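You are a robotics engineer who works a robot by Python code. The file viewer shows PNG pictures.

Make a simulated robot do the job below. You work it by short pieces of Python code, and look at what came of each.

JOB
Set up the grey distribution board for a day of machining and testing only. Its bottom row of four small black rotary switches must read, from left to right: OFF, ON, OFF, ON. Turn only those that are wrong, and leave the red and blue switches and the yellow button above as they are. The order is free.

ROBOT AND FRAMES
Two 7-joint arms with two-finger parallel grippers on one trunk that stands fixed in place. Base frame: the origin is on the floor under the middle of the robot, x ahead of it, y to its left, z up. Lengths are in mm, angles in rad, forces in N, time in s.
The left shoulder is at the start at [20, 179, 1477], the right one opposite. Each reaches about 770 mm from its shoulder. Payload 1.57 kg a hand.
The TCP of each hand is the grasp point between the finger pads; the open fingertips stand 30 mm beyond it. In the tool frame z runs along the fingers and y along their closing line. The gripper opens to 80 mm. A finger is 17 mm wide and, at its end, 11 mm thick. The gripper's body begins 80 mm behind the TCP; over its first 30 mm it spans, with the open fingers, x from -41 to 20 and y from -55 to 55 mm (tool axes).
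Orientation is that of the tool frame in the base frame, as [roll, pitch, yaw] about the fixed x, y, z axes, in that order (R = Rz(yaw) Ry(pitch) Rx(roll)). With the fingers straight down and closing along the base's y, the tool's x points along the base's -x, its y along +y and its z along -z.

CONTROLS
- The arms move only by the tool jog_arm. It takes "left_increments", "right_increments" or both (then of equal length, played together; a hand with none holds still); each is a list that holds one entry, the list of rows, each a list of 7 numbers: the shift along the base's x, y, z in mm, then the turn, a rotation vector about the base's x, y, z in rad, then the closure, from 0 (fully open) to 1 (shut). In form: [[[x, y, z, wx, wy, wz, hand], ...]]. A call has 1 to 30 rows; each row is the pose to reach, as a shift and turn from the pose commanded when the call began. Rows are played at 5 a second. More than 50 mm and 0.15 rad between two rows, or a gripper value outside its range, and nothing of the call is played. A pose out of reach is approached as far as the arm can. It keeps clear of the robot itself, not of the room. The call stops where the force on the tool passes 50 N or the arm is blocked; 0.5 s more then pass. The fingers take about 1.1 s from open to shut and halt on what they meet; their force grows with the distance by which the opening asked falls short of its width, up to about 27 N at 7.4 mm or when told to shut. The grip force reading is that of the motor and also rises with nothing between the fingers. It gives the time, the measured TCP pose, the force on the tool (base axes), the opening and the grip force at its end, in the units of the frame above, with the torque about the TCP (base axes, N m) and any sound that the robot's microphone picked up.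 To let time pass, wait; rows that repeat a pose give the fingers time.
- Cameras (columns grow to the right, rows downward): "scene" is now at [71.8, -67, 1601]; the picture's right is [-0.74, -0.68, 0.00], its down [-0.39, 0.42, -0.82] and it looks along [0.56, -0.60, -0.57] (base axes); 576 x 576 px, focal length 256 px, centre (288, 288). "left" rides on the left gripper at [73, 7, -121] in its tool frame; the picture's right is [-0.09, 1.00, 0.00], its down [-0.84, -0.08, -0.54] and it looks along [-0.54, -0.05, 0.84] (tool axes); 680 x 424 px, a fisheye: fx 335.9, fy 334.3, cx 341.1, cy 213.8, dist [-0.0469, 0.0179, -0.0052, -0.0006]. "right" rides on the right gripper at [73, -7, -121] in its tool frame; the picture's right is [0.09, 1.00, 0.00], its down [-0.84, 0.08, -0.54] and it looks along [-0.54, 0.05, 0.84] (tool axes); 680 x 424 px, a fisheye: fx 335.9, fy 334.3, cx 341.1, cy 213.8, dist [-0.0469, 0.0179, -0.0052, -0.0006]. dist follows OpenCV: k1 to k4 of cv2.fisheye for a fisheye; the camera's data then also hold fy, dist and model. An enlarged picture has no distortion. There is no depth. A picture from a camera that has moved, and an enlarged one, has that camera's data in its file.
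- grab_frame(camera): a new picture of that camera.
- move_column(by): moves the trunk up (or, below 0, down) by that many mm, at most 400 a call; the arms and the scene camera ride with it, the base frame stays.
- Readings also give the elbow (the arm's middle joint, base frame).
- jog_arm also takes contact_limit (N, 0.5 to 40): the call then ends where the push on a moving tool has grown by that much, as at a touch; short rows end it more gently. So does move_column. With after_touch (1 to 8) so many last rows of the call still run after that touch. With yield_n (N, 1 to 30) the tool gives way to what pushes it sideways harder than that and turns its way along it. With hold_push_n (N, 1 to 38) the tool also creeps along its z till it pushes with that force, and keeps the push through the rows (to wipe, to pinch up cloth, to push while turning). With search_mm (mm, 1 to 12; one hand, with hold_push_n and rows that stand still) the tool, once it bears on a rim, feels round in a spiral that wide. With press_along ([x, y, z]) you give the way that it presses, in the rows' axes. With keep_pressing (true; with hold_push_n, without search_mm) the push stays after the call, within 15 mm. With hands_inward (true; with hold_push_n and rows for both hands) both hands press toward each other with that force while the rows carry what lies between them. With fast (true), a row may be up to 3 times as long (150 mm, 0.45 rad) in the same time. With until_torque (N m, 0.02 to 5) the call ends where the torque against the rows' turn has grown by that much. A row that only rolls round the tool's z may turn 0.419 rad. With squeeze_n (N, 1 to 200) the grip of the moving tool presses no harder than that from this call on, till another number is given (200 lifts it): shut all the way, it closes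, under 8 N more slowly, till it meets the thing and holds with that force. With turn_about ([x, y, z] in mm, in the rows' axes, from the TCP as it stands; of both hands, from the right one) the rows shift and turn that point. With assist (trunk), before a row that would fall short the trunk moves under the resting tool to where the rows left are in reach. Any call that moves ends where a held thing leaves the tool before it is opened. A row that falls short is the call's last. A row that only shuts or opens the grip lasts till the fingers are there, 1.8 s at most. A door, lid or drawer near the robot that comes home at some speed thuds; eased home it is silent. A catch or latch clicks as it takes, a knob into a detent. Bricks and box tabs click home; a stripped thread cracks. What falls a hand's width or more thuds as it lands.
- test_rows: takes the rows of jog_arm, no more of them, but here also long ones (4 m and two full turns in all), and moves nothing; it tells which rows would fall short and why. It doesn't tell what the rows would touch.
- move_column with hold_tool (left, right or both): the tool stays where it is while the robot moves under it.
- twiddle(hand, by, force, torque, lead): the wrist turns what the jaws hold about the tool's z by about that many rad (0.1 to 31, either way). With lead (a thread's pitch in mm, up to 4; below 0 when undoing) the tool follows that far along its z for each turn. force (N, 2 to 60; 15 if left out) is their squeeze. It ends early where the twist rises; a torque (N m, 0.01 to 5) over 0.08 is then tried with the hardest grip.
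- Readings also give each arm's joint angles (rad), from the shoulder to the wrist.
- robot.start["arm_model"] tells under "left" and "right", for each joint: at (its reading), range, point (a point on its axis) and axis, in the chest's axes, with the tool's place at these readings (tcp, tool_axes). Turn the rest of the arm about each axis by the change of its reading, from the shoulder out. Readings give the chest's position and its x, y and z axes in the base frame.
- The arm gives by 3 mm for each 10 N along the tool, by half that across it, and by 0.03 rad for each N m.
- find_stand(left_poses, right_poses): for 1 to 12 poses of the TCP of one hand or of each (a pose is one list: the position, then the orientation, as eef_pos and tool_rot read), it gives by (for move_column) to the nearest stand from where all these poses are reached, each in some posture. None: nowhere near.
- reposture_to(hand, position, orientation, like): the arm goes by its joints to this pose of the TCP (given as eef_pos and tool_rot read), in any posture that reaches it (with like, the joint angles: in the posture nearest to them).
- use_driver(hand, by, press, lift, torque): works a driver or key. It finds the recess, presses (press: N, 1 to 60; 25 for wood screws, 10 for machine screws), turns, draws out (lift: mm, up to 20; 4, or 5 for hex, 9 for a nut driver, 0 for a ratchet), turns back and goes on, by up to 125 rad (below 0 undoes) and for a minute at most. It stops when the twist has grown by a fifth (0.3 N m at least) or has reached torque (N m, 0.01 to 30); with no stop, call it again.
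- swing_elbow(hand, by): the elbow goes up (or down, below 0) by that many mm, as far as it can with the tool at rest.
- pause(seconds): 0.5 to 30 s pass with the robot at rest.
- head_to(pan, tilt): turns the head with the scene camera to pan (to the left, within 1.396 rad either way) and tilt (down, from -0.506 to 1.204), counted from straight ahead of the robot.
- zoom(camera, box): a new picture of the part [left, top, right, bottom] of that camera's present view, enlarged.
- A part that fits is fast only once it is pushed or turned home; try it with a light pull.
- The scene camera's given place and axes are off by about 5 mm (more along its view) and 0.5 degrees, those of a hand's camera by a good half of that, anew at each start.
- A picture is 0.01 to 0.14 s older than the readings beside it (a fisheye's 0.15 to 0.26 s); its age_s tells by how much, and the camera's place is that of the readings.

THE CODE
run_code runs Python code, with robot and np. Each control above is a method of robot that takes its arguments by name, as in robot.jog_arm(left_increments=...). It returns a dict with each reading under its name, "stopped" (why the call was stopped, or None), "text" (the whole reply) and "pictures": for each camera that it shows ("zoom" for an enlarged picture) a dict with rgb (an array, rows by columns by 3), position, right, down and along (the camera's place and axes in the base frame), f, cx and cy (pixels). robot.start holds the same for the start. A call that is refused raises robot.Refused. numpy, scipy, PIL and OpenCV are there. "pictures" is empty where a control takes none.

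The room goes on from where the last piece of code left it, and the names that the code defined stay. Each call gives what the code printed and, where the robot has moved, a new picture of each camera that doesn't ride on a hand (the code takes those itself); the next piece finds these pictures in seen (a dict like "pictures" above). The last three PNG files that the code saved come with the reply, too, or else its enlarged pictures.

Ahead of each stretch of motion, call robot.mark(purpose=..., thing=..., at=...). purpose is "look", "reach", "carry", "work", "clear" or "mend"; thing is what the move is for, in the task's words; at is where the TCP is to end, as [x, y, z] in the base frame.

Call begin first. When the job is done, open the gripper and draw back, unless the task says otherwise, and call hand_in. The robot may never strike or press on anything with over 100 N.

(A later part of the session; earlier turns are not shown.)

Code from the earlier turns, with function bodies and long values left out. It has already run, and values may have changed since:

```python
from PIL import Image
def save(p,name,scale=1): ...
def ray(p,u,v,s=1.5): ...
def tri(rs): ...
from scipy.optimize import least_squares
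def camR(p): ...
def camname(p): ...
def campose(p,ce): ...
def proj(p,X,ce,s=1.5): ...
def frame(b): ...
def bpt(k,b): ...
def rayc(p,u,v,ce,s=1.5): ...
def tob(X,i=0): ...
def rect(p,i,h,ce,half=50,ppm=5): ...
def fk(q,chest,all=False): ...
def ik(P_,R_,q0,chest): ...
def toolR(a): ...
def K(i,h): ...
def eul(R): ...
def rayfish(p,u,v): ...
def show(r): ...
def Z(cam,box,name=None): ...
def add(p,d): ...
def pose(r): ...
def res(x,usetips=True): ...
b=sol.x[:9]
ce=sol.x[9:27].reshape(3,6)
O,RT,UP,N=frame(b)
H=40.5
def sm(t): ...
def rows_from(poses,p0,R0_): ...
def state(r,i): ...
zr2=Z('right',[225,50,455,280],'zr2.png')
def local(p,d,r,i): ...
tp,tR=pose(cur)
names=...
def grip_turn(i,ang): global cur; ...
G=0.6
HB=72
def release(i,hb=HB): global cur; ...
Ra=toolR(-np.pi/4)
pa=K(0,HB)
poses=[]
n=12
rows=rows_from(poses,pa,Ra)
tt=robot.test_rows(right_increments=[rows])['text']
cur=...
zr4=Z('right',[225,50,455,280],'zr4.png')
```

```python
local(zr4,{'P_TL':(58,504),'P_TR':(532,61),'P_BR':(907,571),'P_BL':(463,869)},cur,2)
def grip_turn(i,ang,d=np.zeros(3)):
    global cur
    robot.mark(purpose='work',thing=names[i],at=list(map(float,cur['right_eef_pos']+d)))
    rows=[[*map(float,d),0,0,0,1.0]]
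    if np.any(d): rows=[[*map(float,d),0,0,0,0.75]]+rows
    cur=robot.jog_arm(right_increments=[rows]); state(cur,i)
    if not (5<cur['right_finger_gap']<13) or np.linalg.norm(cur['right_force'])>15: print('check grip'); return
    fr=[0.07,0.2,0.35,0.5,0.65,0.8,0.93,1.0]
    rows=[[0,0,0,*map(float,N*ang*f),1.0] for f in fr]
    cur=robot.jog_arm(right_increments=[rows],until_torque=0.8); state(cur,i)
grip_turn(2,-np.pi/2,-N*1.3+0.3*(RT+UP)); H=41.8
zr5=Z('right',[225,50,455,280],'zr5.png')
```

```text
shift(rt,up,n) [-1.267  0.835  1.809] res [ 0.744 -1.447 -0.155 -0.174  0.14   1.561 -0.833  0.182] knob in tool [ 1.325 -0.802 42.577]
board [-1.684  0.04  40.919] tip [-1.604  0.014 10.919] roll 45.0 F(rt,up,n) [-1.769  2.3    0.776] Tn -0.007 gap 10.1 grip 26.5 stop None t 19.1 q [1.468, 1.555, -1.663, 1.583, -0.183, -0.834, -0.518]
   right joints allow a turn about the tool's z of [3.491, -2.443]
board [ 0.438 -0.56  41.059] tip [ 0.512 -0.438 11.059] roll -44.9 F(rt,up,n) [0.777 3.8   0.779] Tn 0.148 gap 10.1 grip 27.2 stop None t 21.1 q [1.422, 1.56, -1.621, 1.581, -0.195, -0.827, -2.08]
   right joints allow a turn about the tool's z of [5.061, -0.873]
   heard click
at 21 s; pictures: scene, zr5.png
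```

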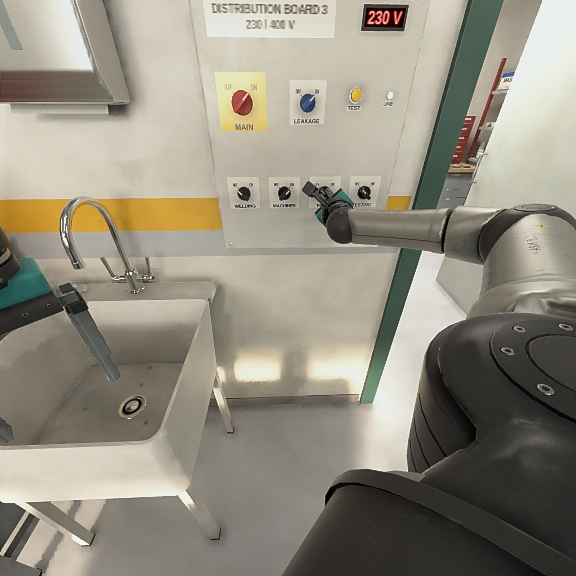

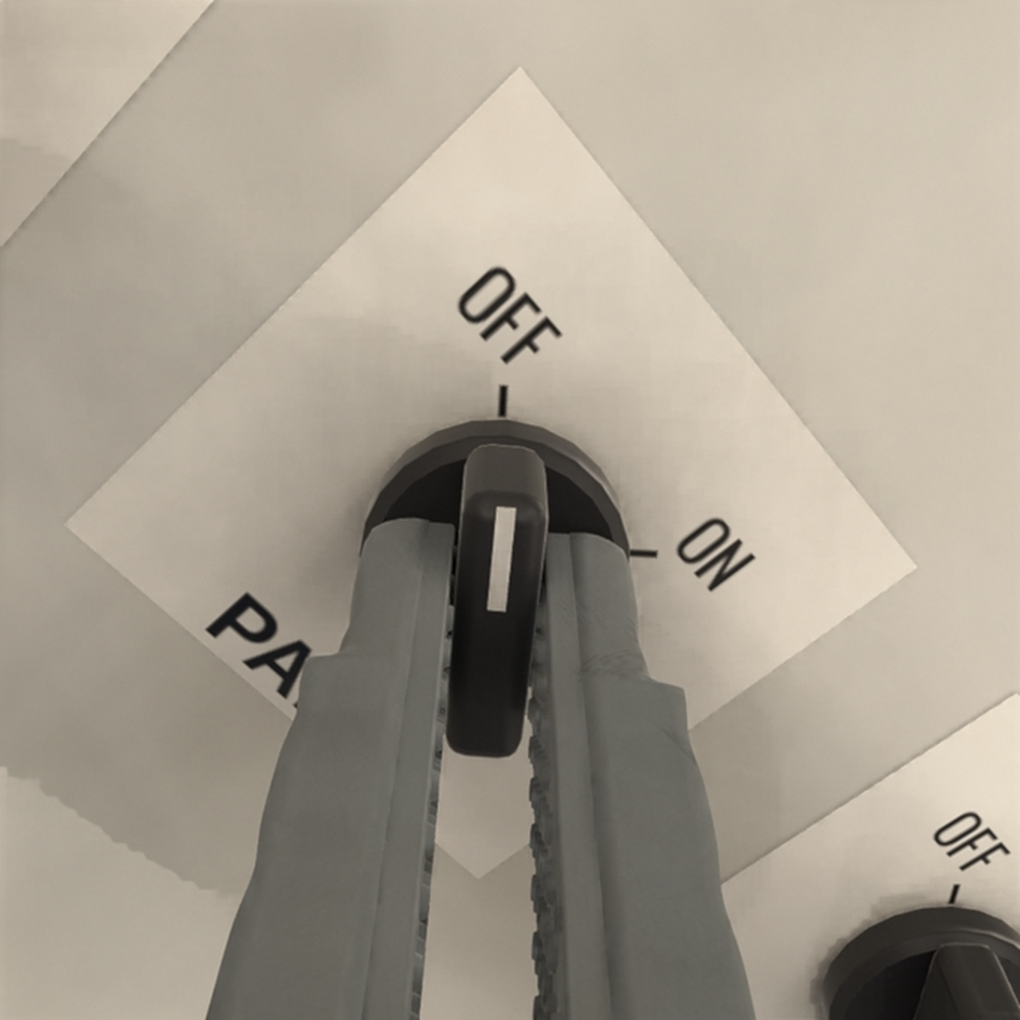

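```python
release(2)
Ra=toolR(-np.pi/4); pa=K(2,HB); H=42.3
poses=[]; n=6
for j in range(1,n+1):
    t=j/n
    poses.append((K(2+sm(t),HB+8*np.sin(np.pi*t))+0.5*t*(UP+RT),Ra,G))
for h in (62,52,45,H): poses.append((K(3,h)+0.5*(UP+RT),Ra,G))
rows=rows_from(poses,pa,Ra)
tt=robot.test_rows(right_increments=[rows])['text']; print(tt)
if 'every row is in reach' in tt and cur['stopped'] is None and tob(pose(cur)[0])[2]>68:
    robot.mark(purpose='reach',thing=names[3],at=K(3,H).tolist())
    cur=robot.jog_arm(right_increments=[rows]); state(cur,3)
zr6=Z('right',[225,50,455,280],'zr6.png')
```

```text
board [-1.298  0.24  72.668] tip [-1.223  0.362 42.668] roll -44.9 F(rt,up,n) [ 0.212  0.8   -0.07 ] Tn 0.021 gap 32.1 grip 0.1 stop None t 23.3 q [1.407, 1.632, -1.618, 1.745, -0.194, -0.922, -2.091]
   right joints allow a turn about the tool's z of [5.061, -0.873]
every row is in reach
board [ 0.555  1.14  42.008] tip [ 0.63   1.262 12.009] roll -44.9 F(rt,up,n) [ 0.707 -0.1   -0.282] Tn -0.007 gap 32.1 grip 0.1 stop None t 25.8 q [1.372, 1.758, -1.618, 1.485, -0.349, -0.557, -1.887]
   right joints allow a turn about the tool's z of [6.109, -1.222]
at 26 s; pictures: scene, zr6.png
```

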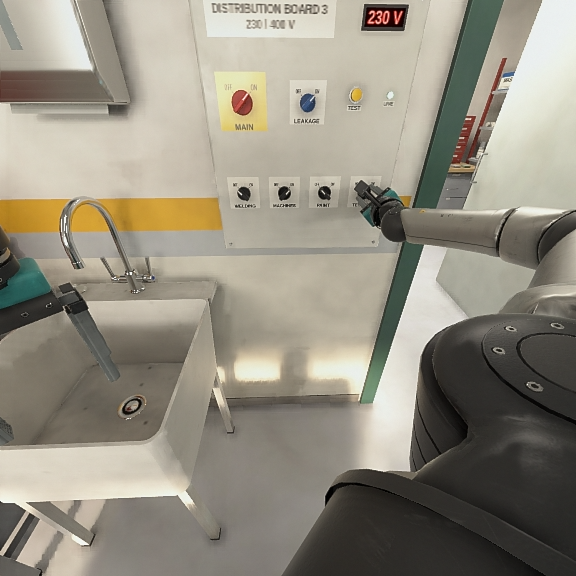

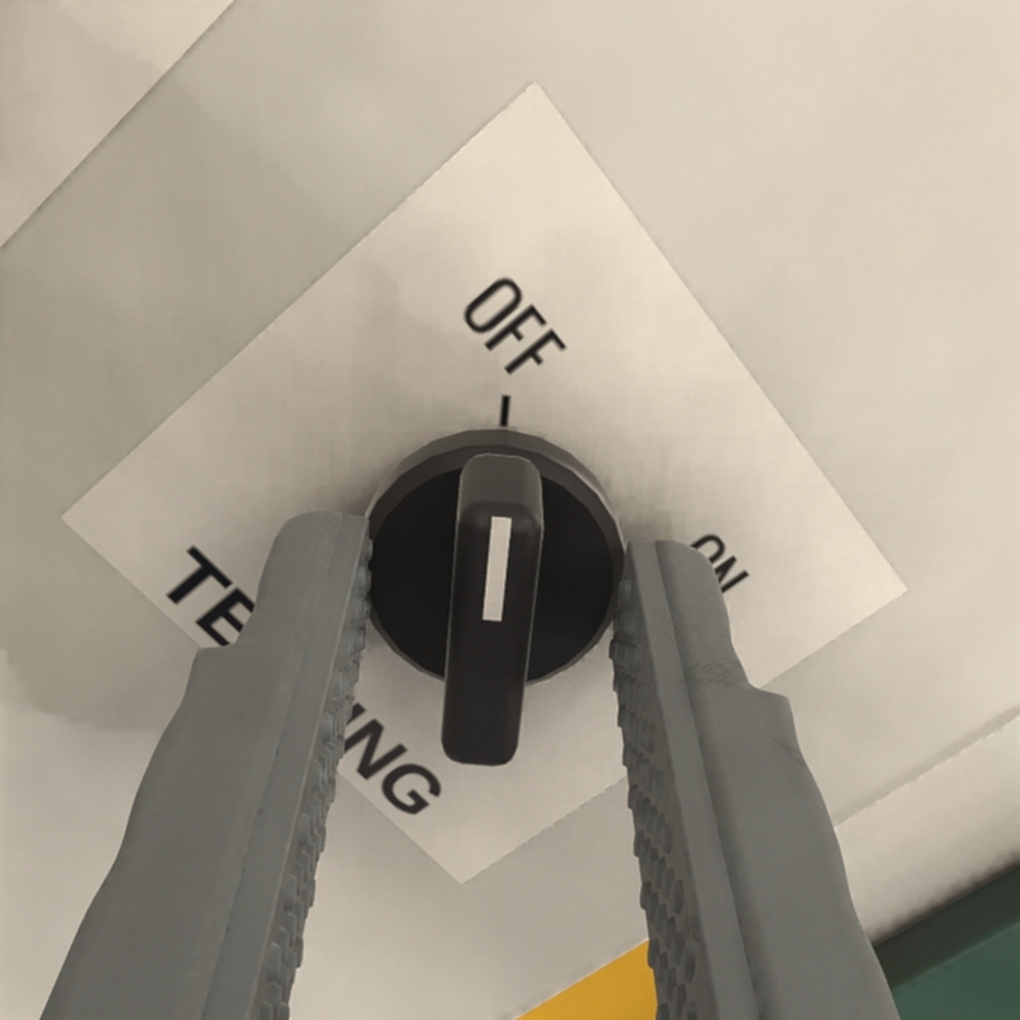

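```python
local(zr6,{'T_BL':(61,517),'T_TL':(535,82),'T_TR':(908,590),'T_BR':(462,883)},cur,3)
grip_turn(3,np.pi/2)
zr7=Z('right',[225,50,455,280],'zr7.png')
```

```text
shift(rt,up,n) [2.619 0.693 0.363] res [ 0.046  0.754  1.258 -0.283 -0.581 -0.562 -1.189  0.152] knob in tool [-1.821  0.95  42.374]
board [-1.284  1.94  41.444] tip [-1.118  1.914 11.445] roll -45.1 F(rt,up,n) [ 0.637  0.3   -0.494] Tn -0.007 gap 9.9 grip 27.2 stop None t 26.5 q [1.368, 1.756, -1.611, 1.491, -0.33, -0.565, -1.906]
   left_mean force [0.26, -0.05, 0.01]
   right_mean force [-0.17, 0.38, 0.33]
   right joints allow a turn about the tool's z of [6.109, -1.222]
board [-1.072  1.24  41.091] tip [-1.017  1.299 11.091] roll 45.0 F(rt,up,n) [ 1.061  0.3   -0.494] Tn -0.007 gap 9.9 grip 27.5 stop None t 28.5 q [1.733, 1.772, -1.887, 1.489, -0.297, -0.534, -0.466]
   right joints allow a turn about the tool's z of [4.538, -2.793]
   heard click
at 28 s; pictures: scene, zr7.png
```

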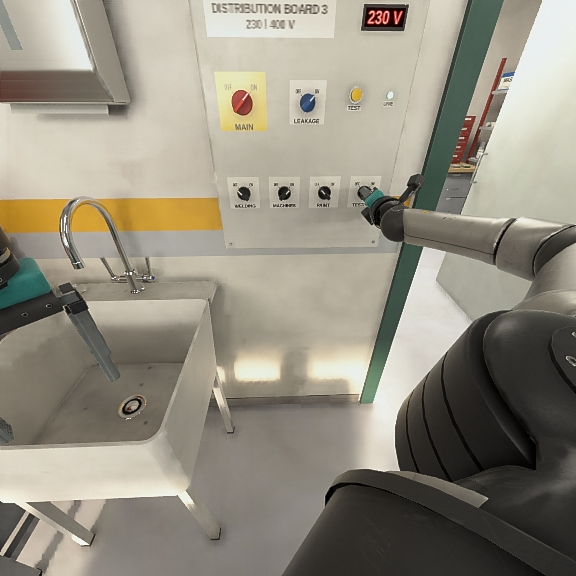

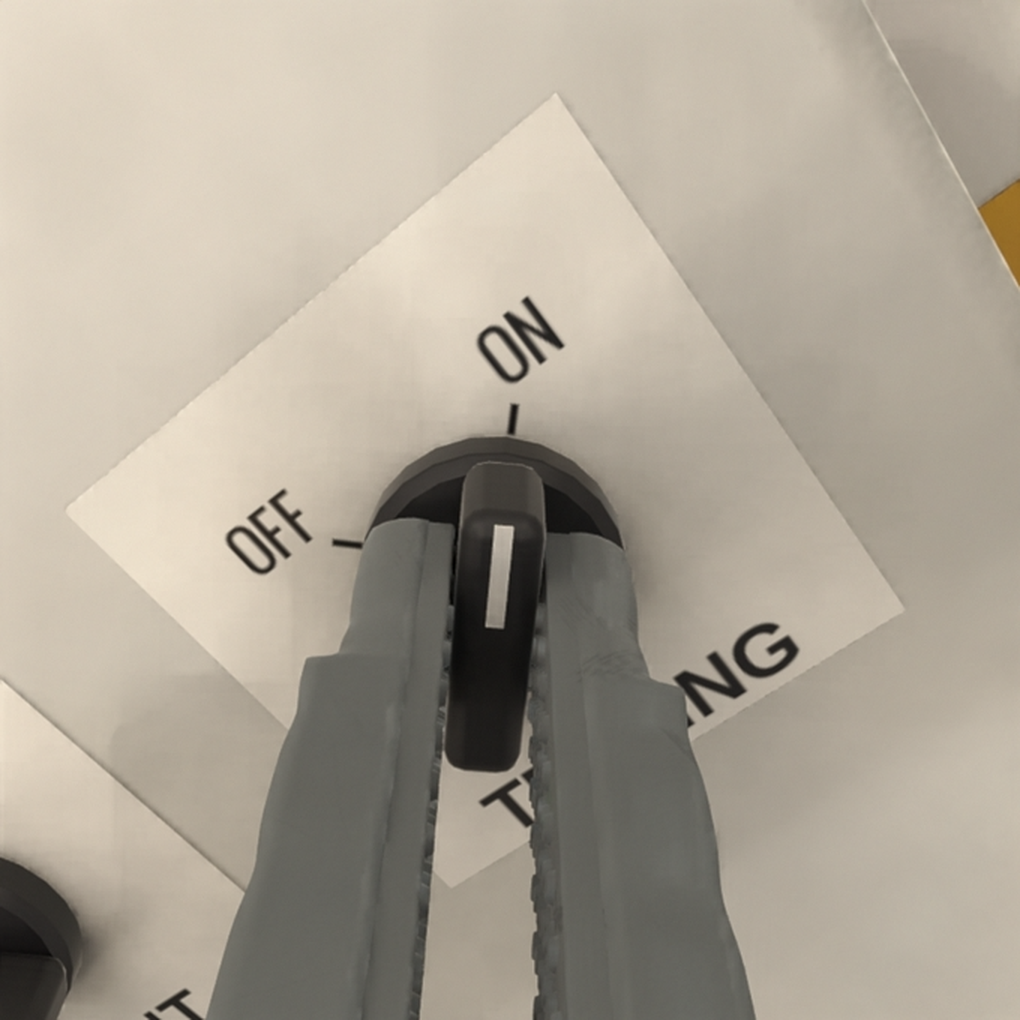

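```python
d=-N*125
rows=[[0,0,0,0,0,0,G]]+[[*map(float,d*f),0,0,0,g] for f,g in ((0.07,0.45),(0.25,0.3),(0.5,0.15),(0.75,0),(0.93,0),(1,0))]
tt=robot.test_rows(right_increments=[rows])['text']; print(tt)
if 'every row is in reach' in tt:
    robot.mark(purpose='clear',thing=names[3],at=K(3,H+125).tolist())
    cur=robot.jog_arm(right_increments=[rows]); state(cur,3)
f1=Z('scene',[205,50,415,260],'f1.png')
f2=Z('scene',[220,110,390,280])
f3=Z('right',[240,0,420,180],'f3.png')
Image.fromarray(np.hstack([rect(f2,i,27,ce,ppm=4) for i in range(3)]+[rect(f3,3,27,ce,ppm=4)])).save('rect.png')
```

```text
every row is in reach
board [ -0.873   1.54  168.016] tip [ -0.753   1.323 138.017] roll 45.1 F(rt,up,n) [-0.    -0.4    0.424] Tn 0.028 gap 79.7 grip 0.0 stop None t 30.5 q [1.682, 2.149, -1.829, 2.082, -0.246, -0.747, -0.627]
   right joints allow a turn about the tool's z of [5.061, -4.014]
at 30 s; pictures: scene, f1.png, f3.png, rect.png
```

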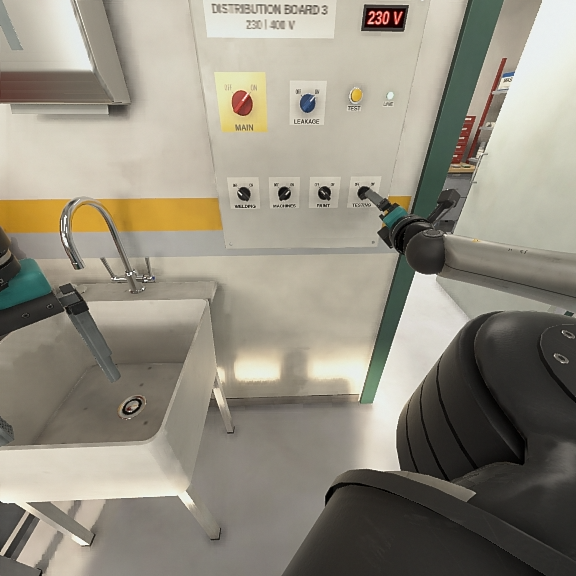

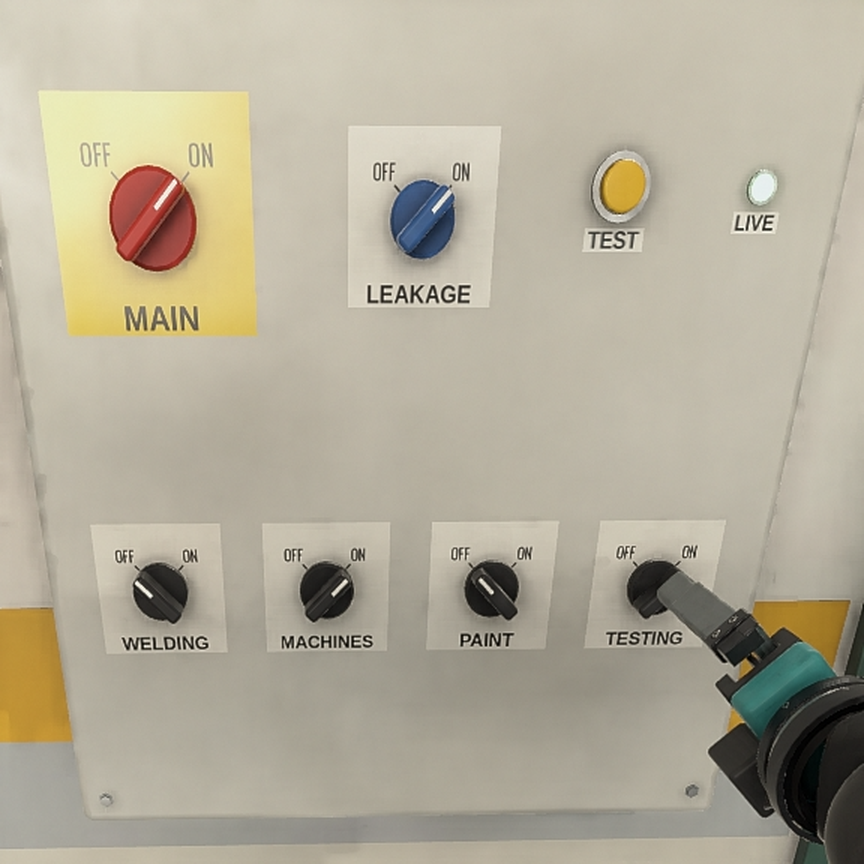

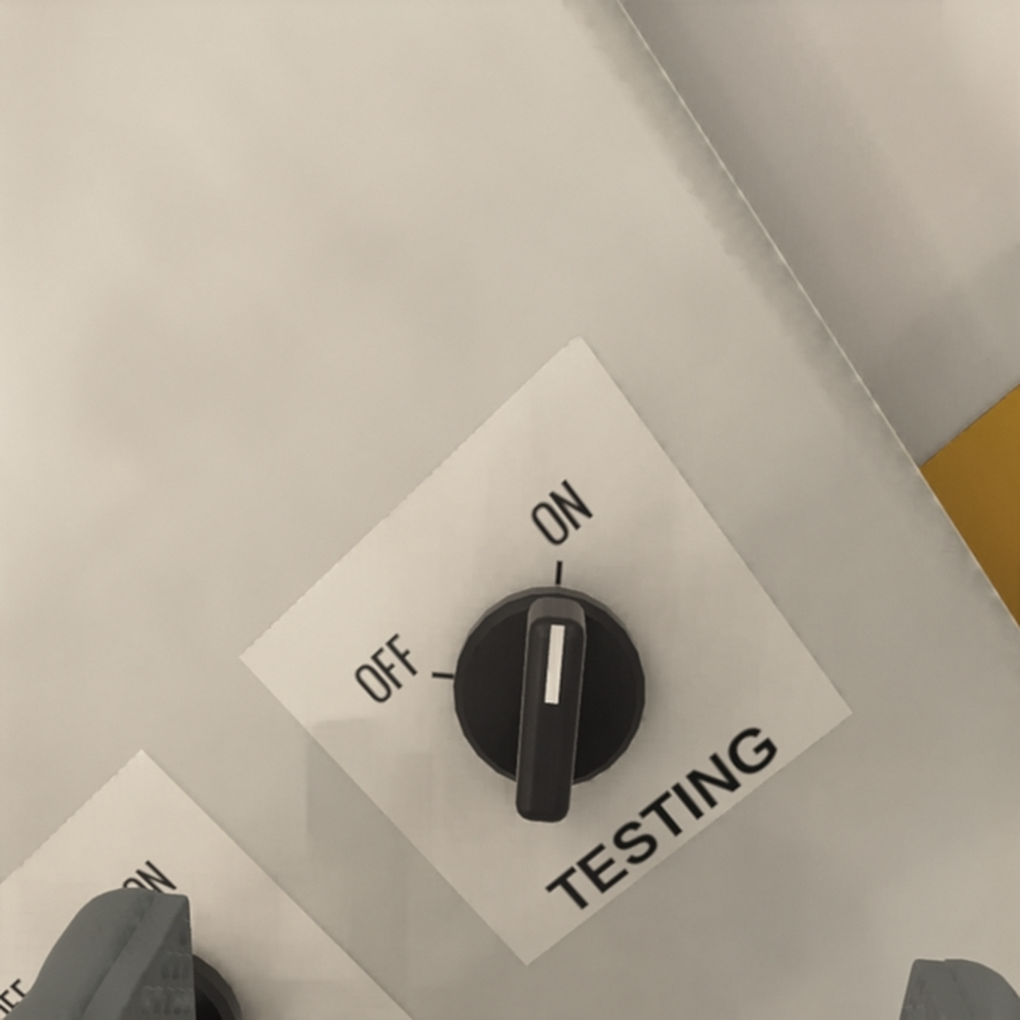

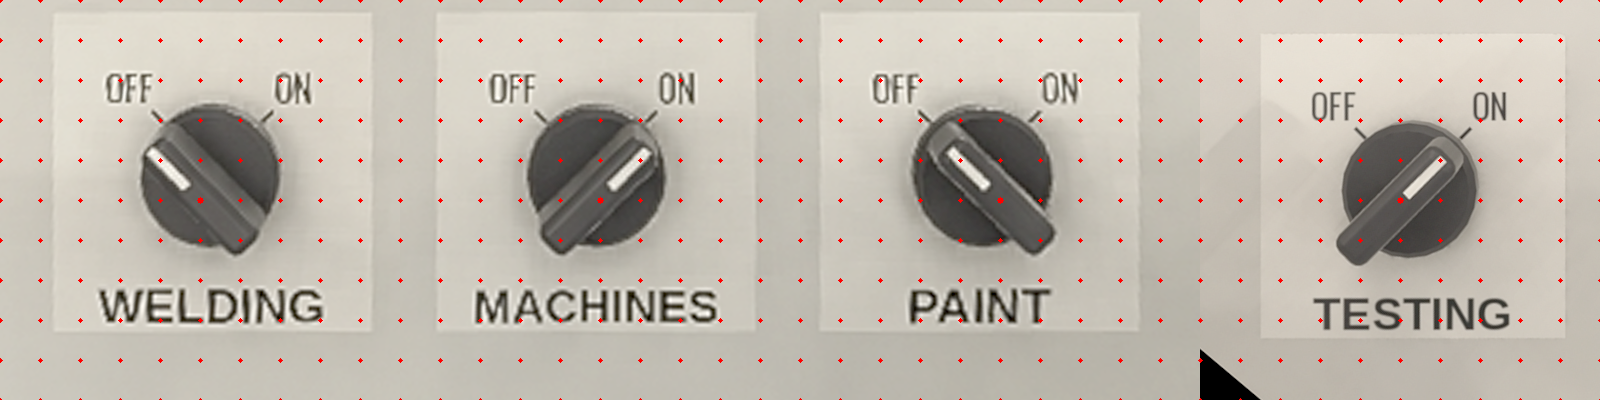

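Request:
hand_in()

```text
Handed in.
```

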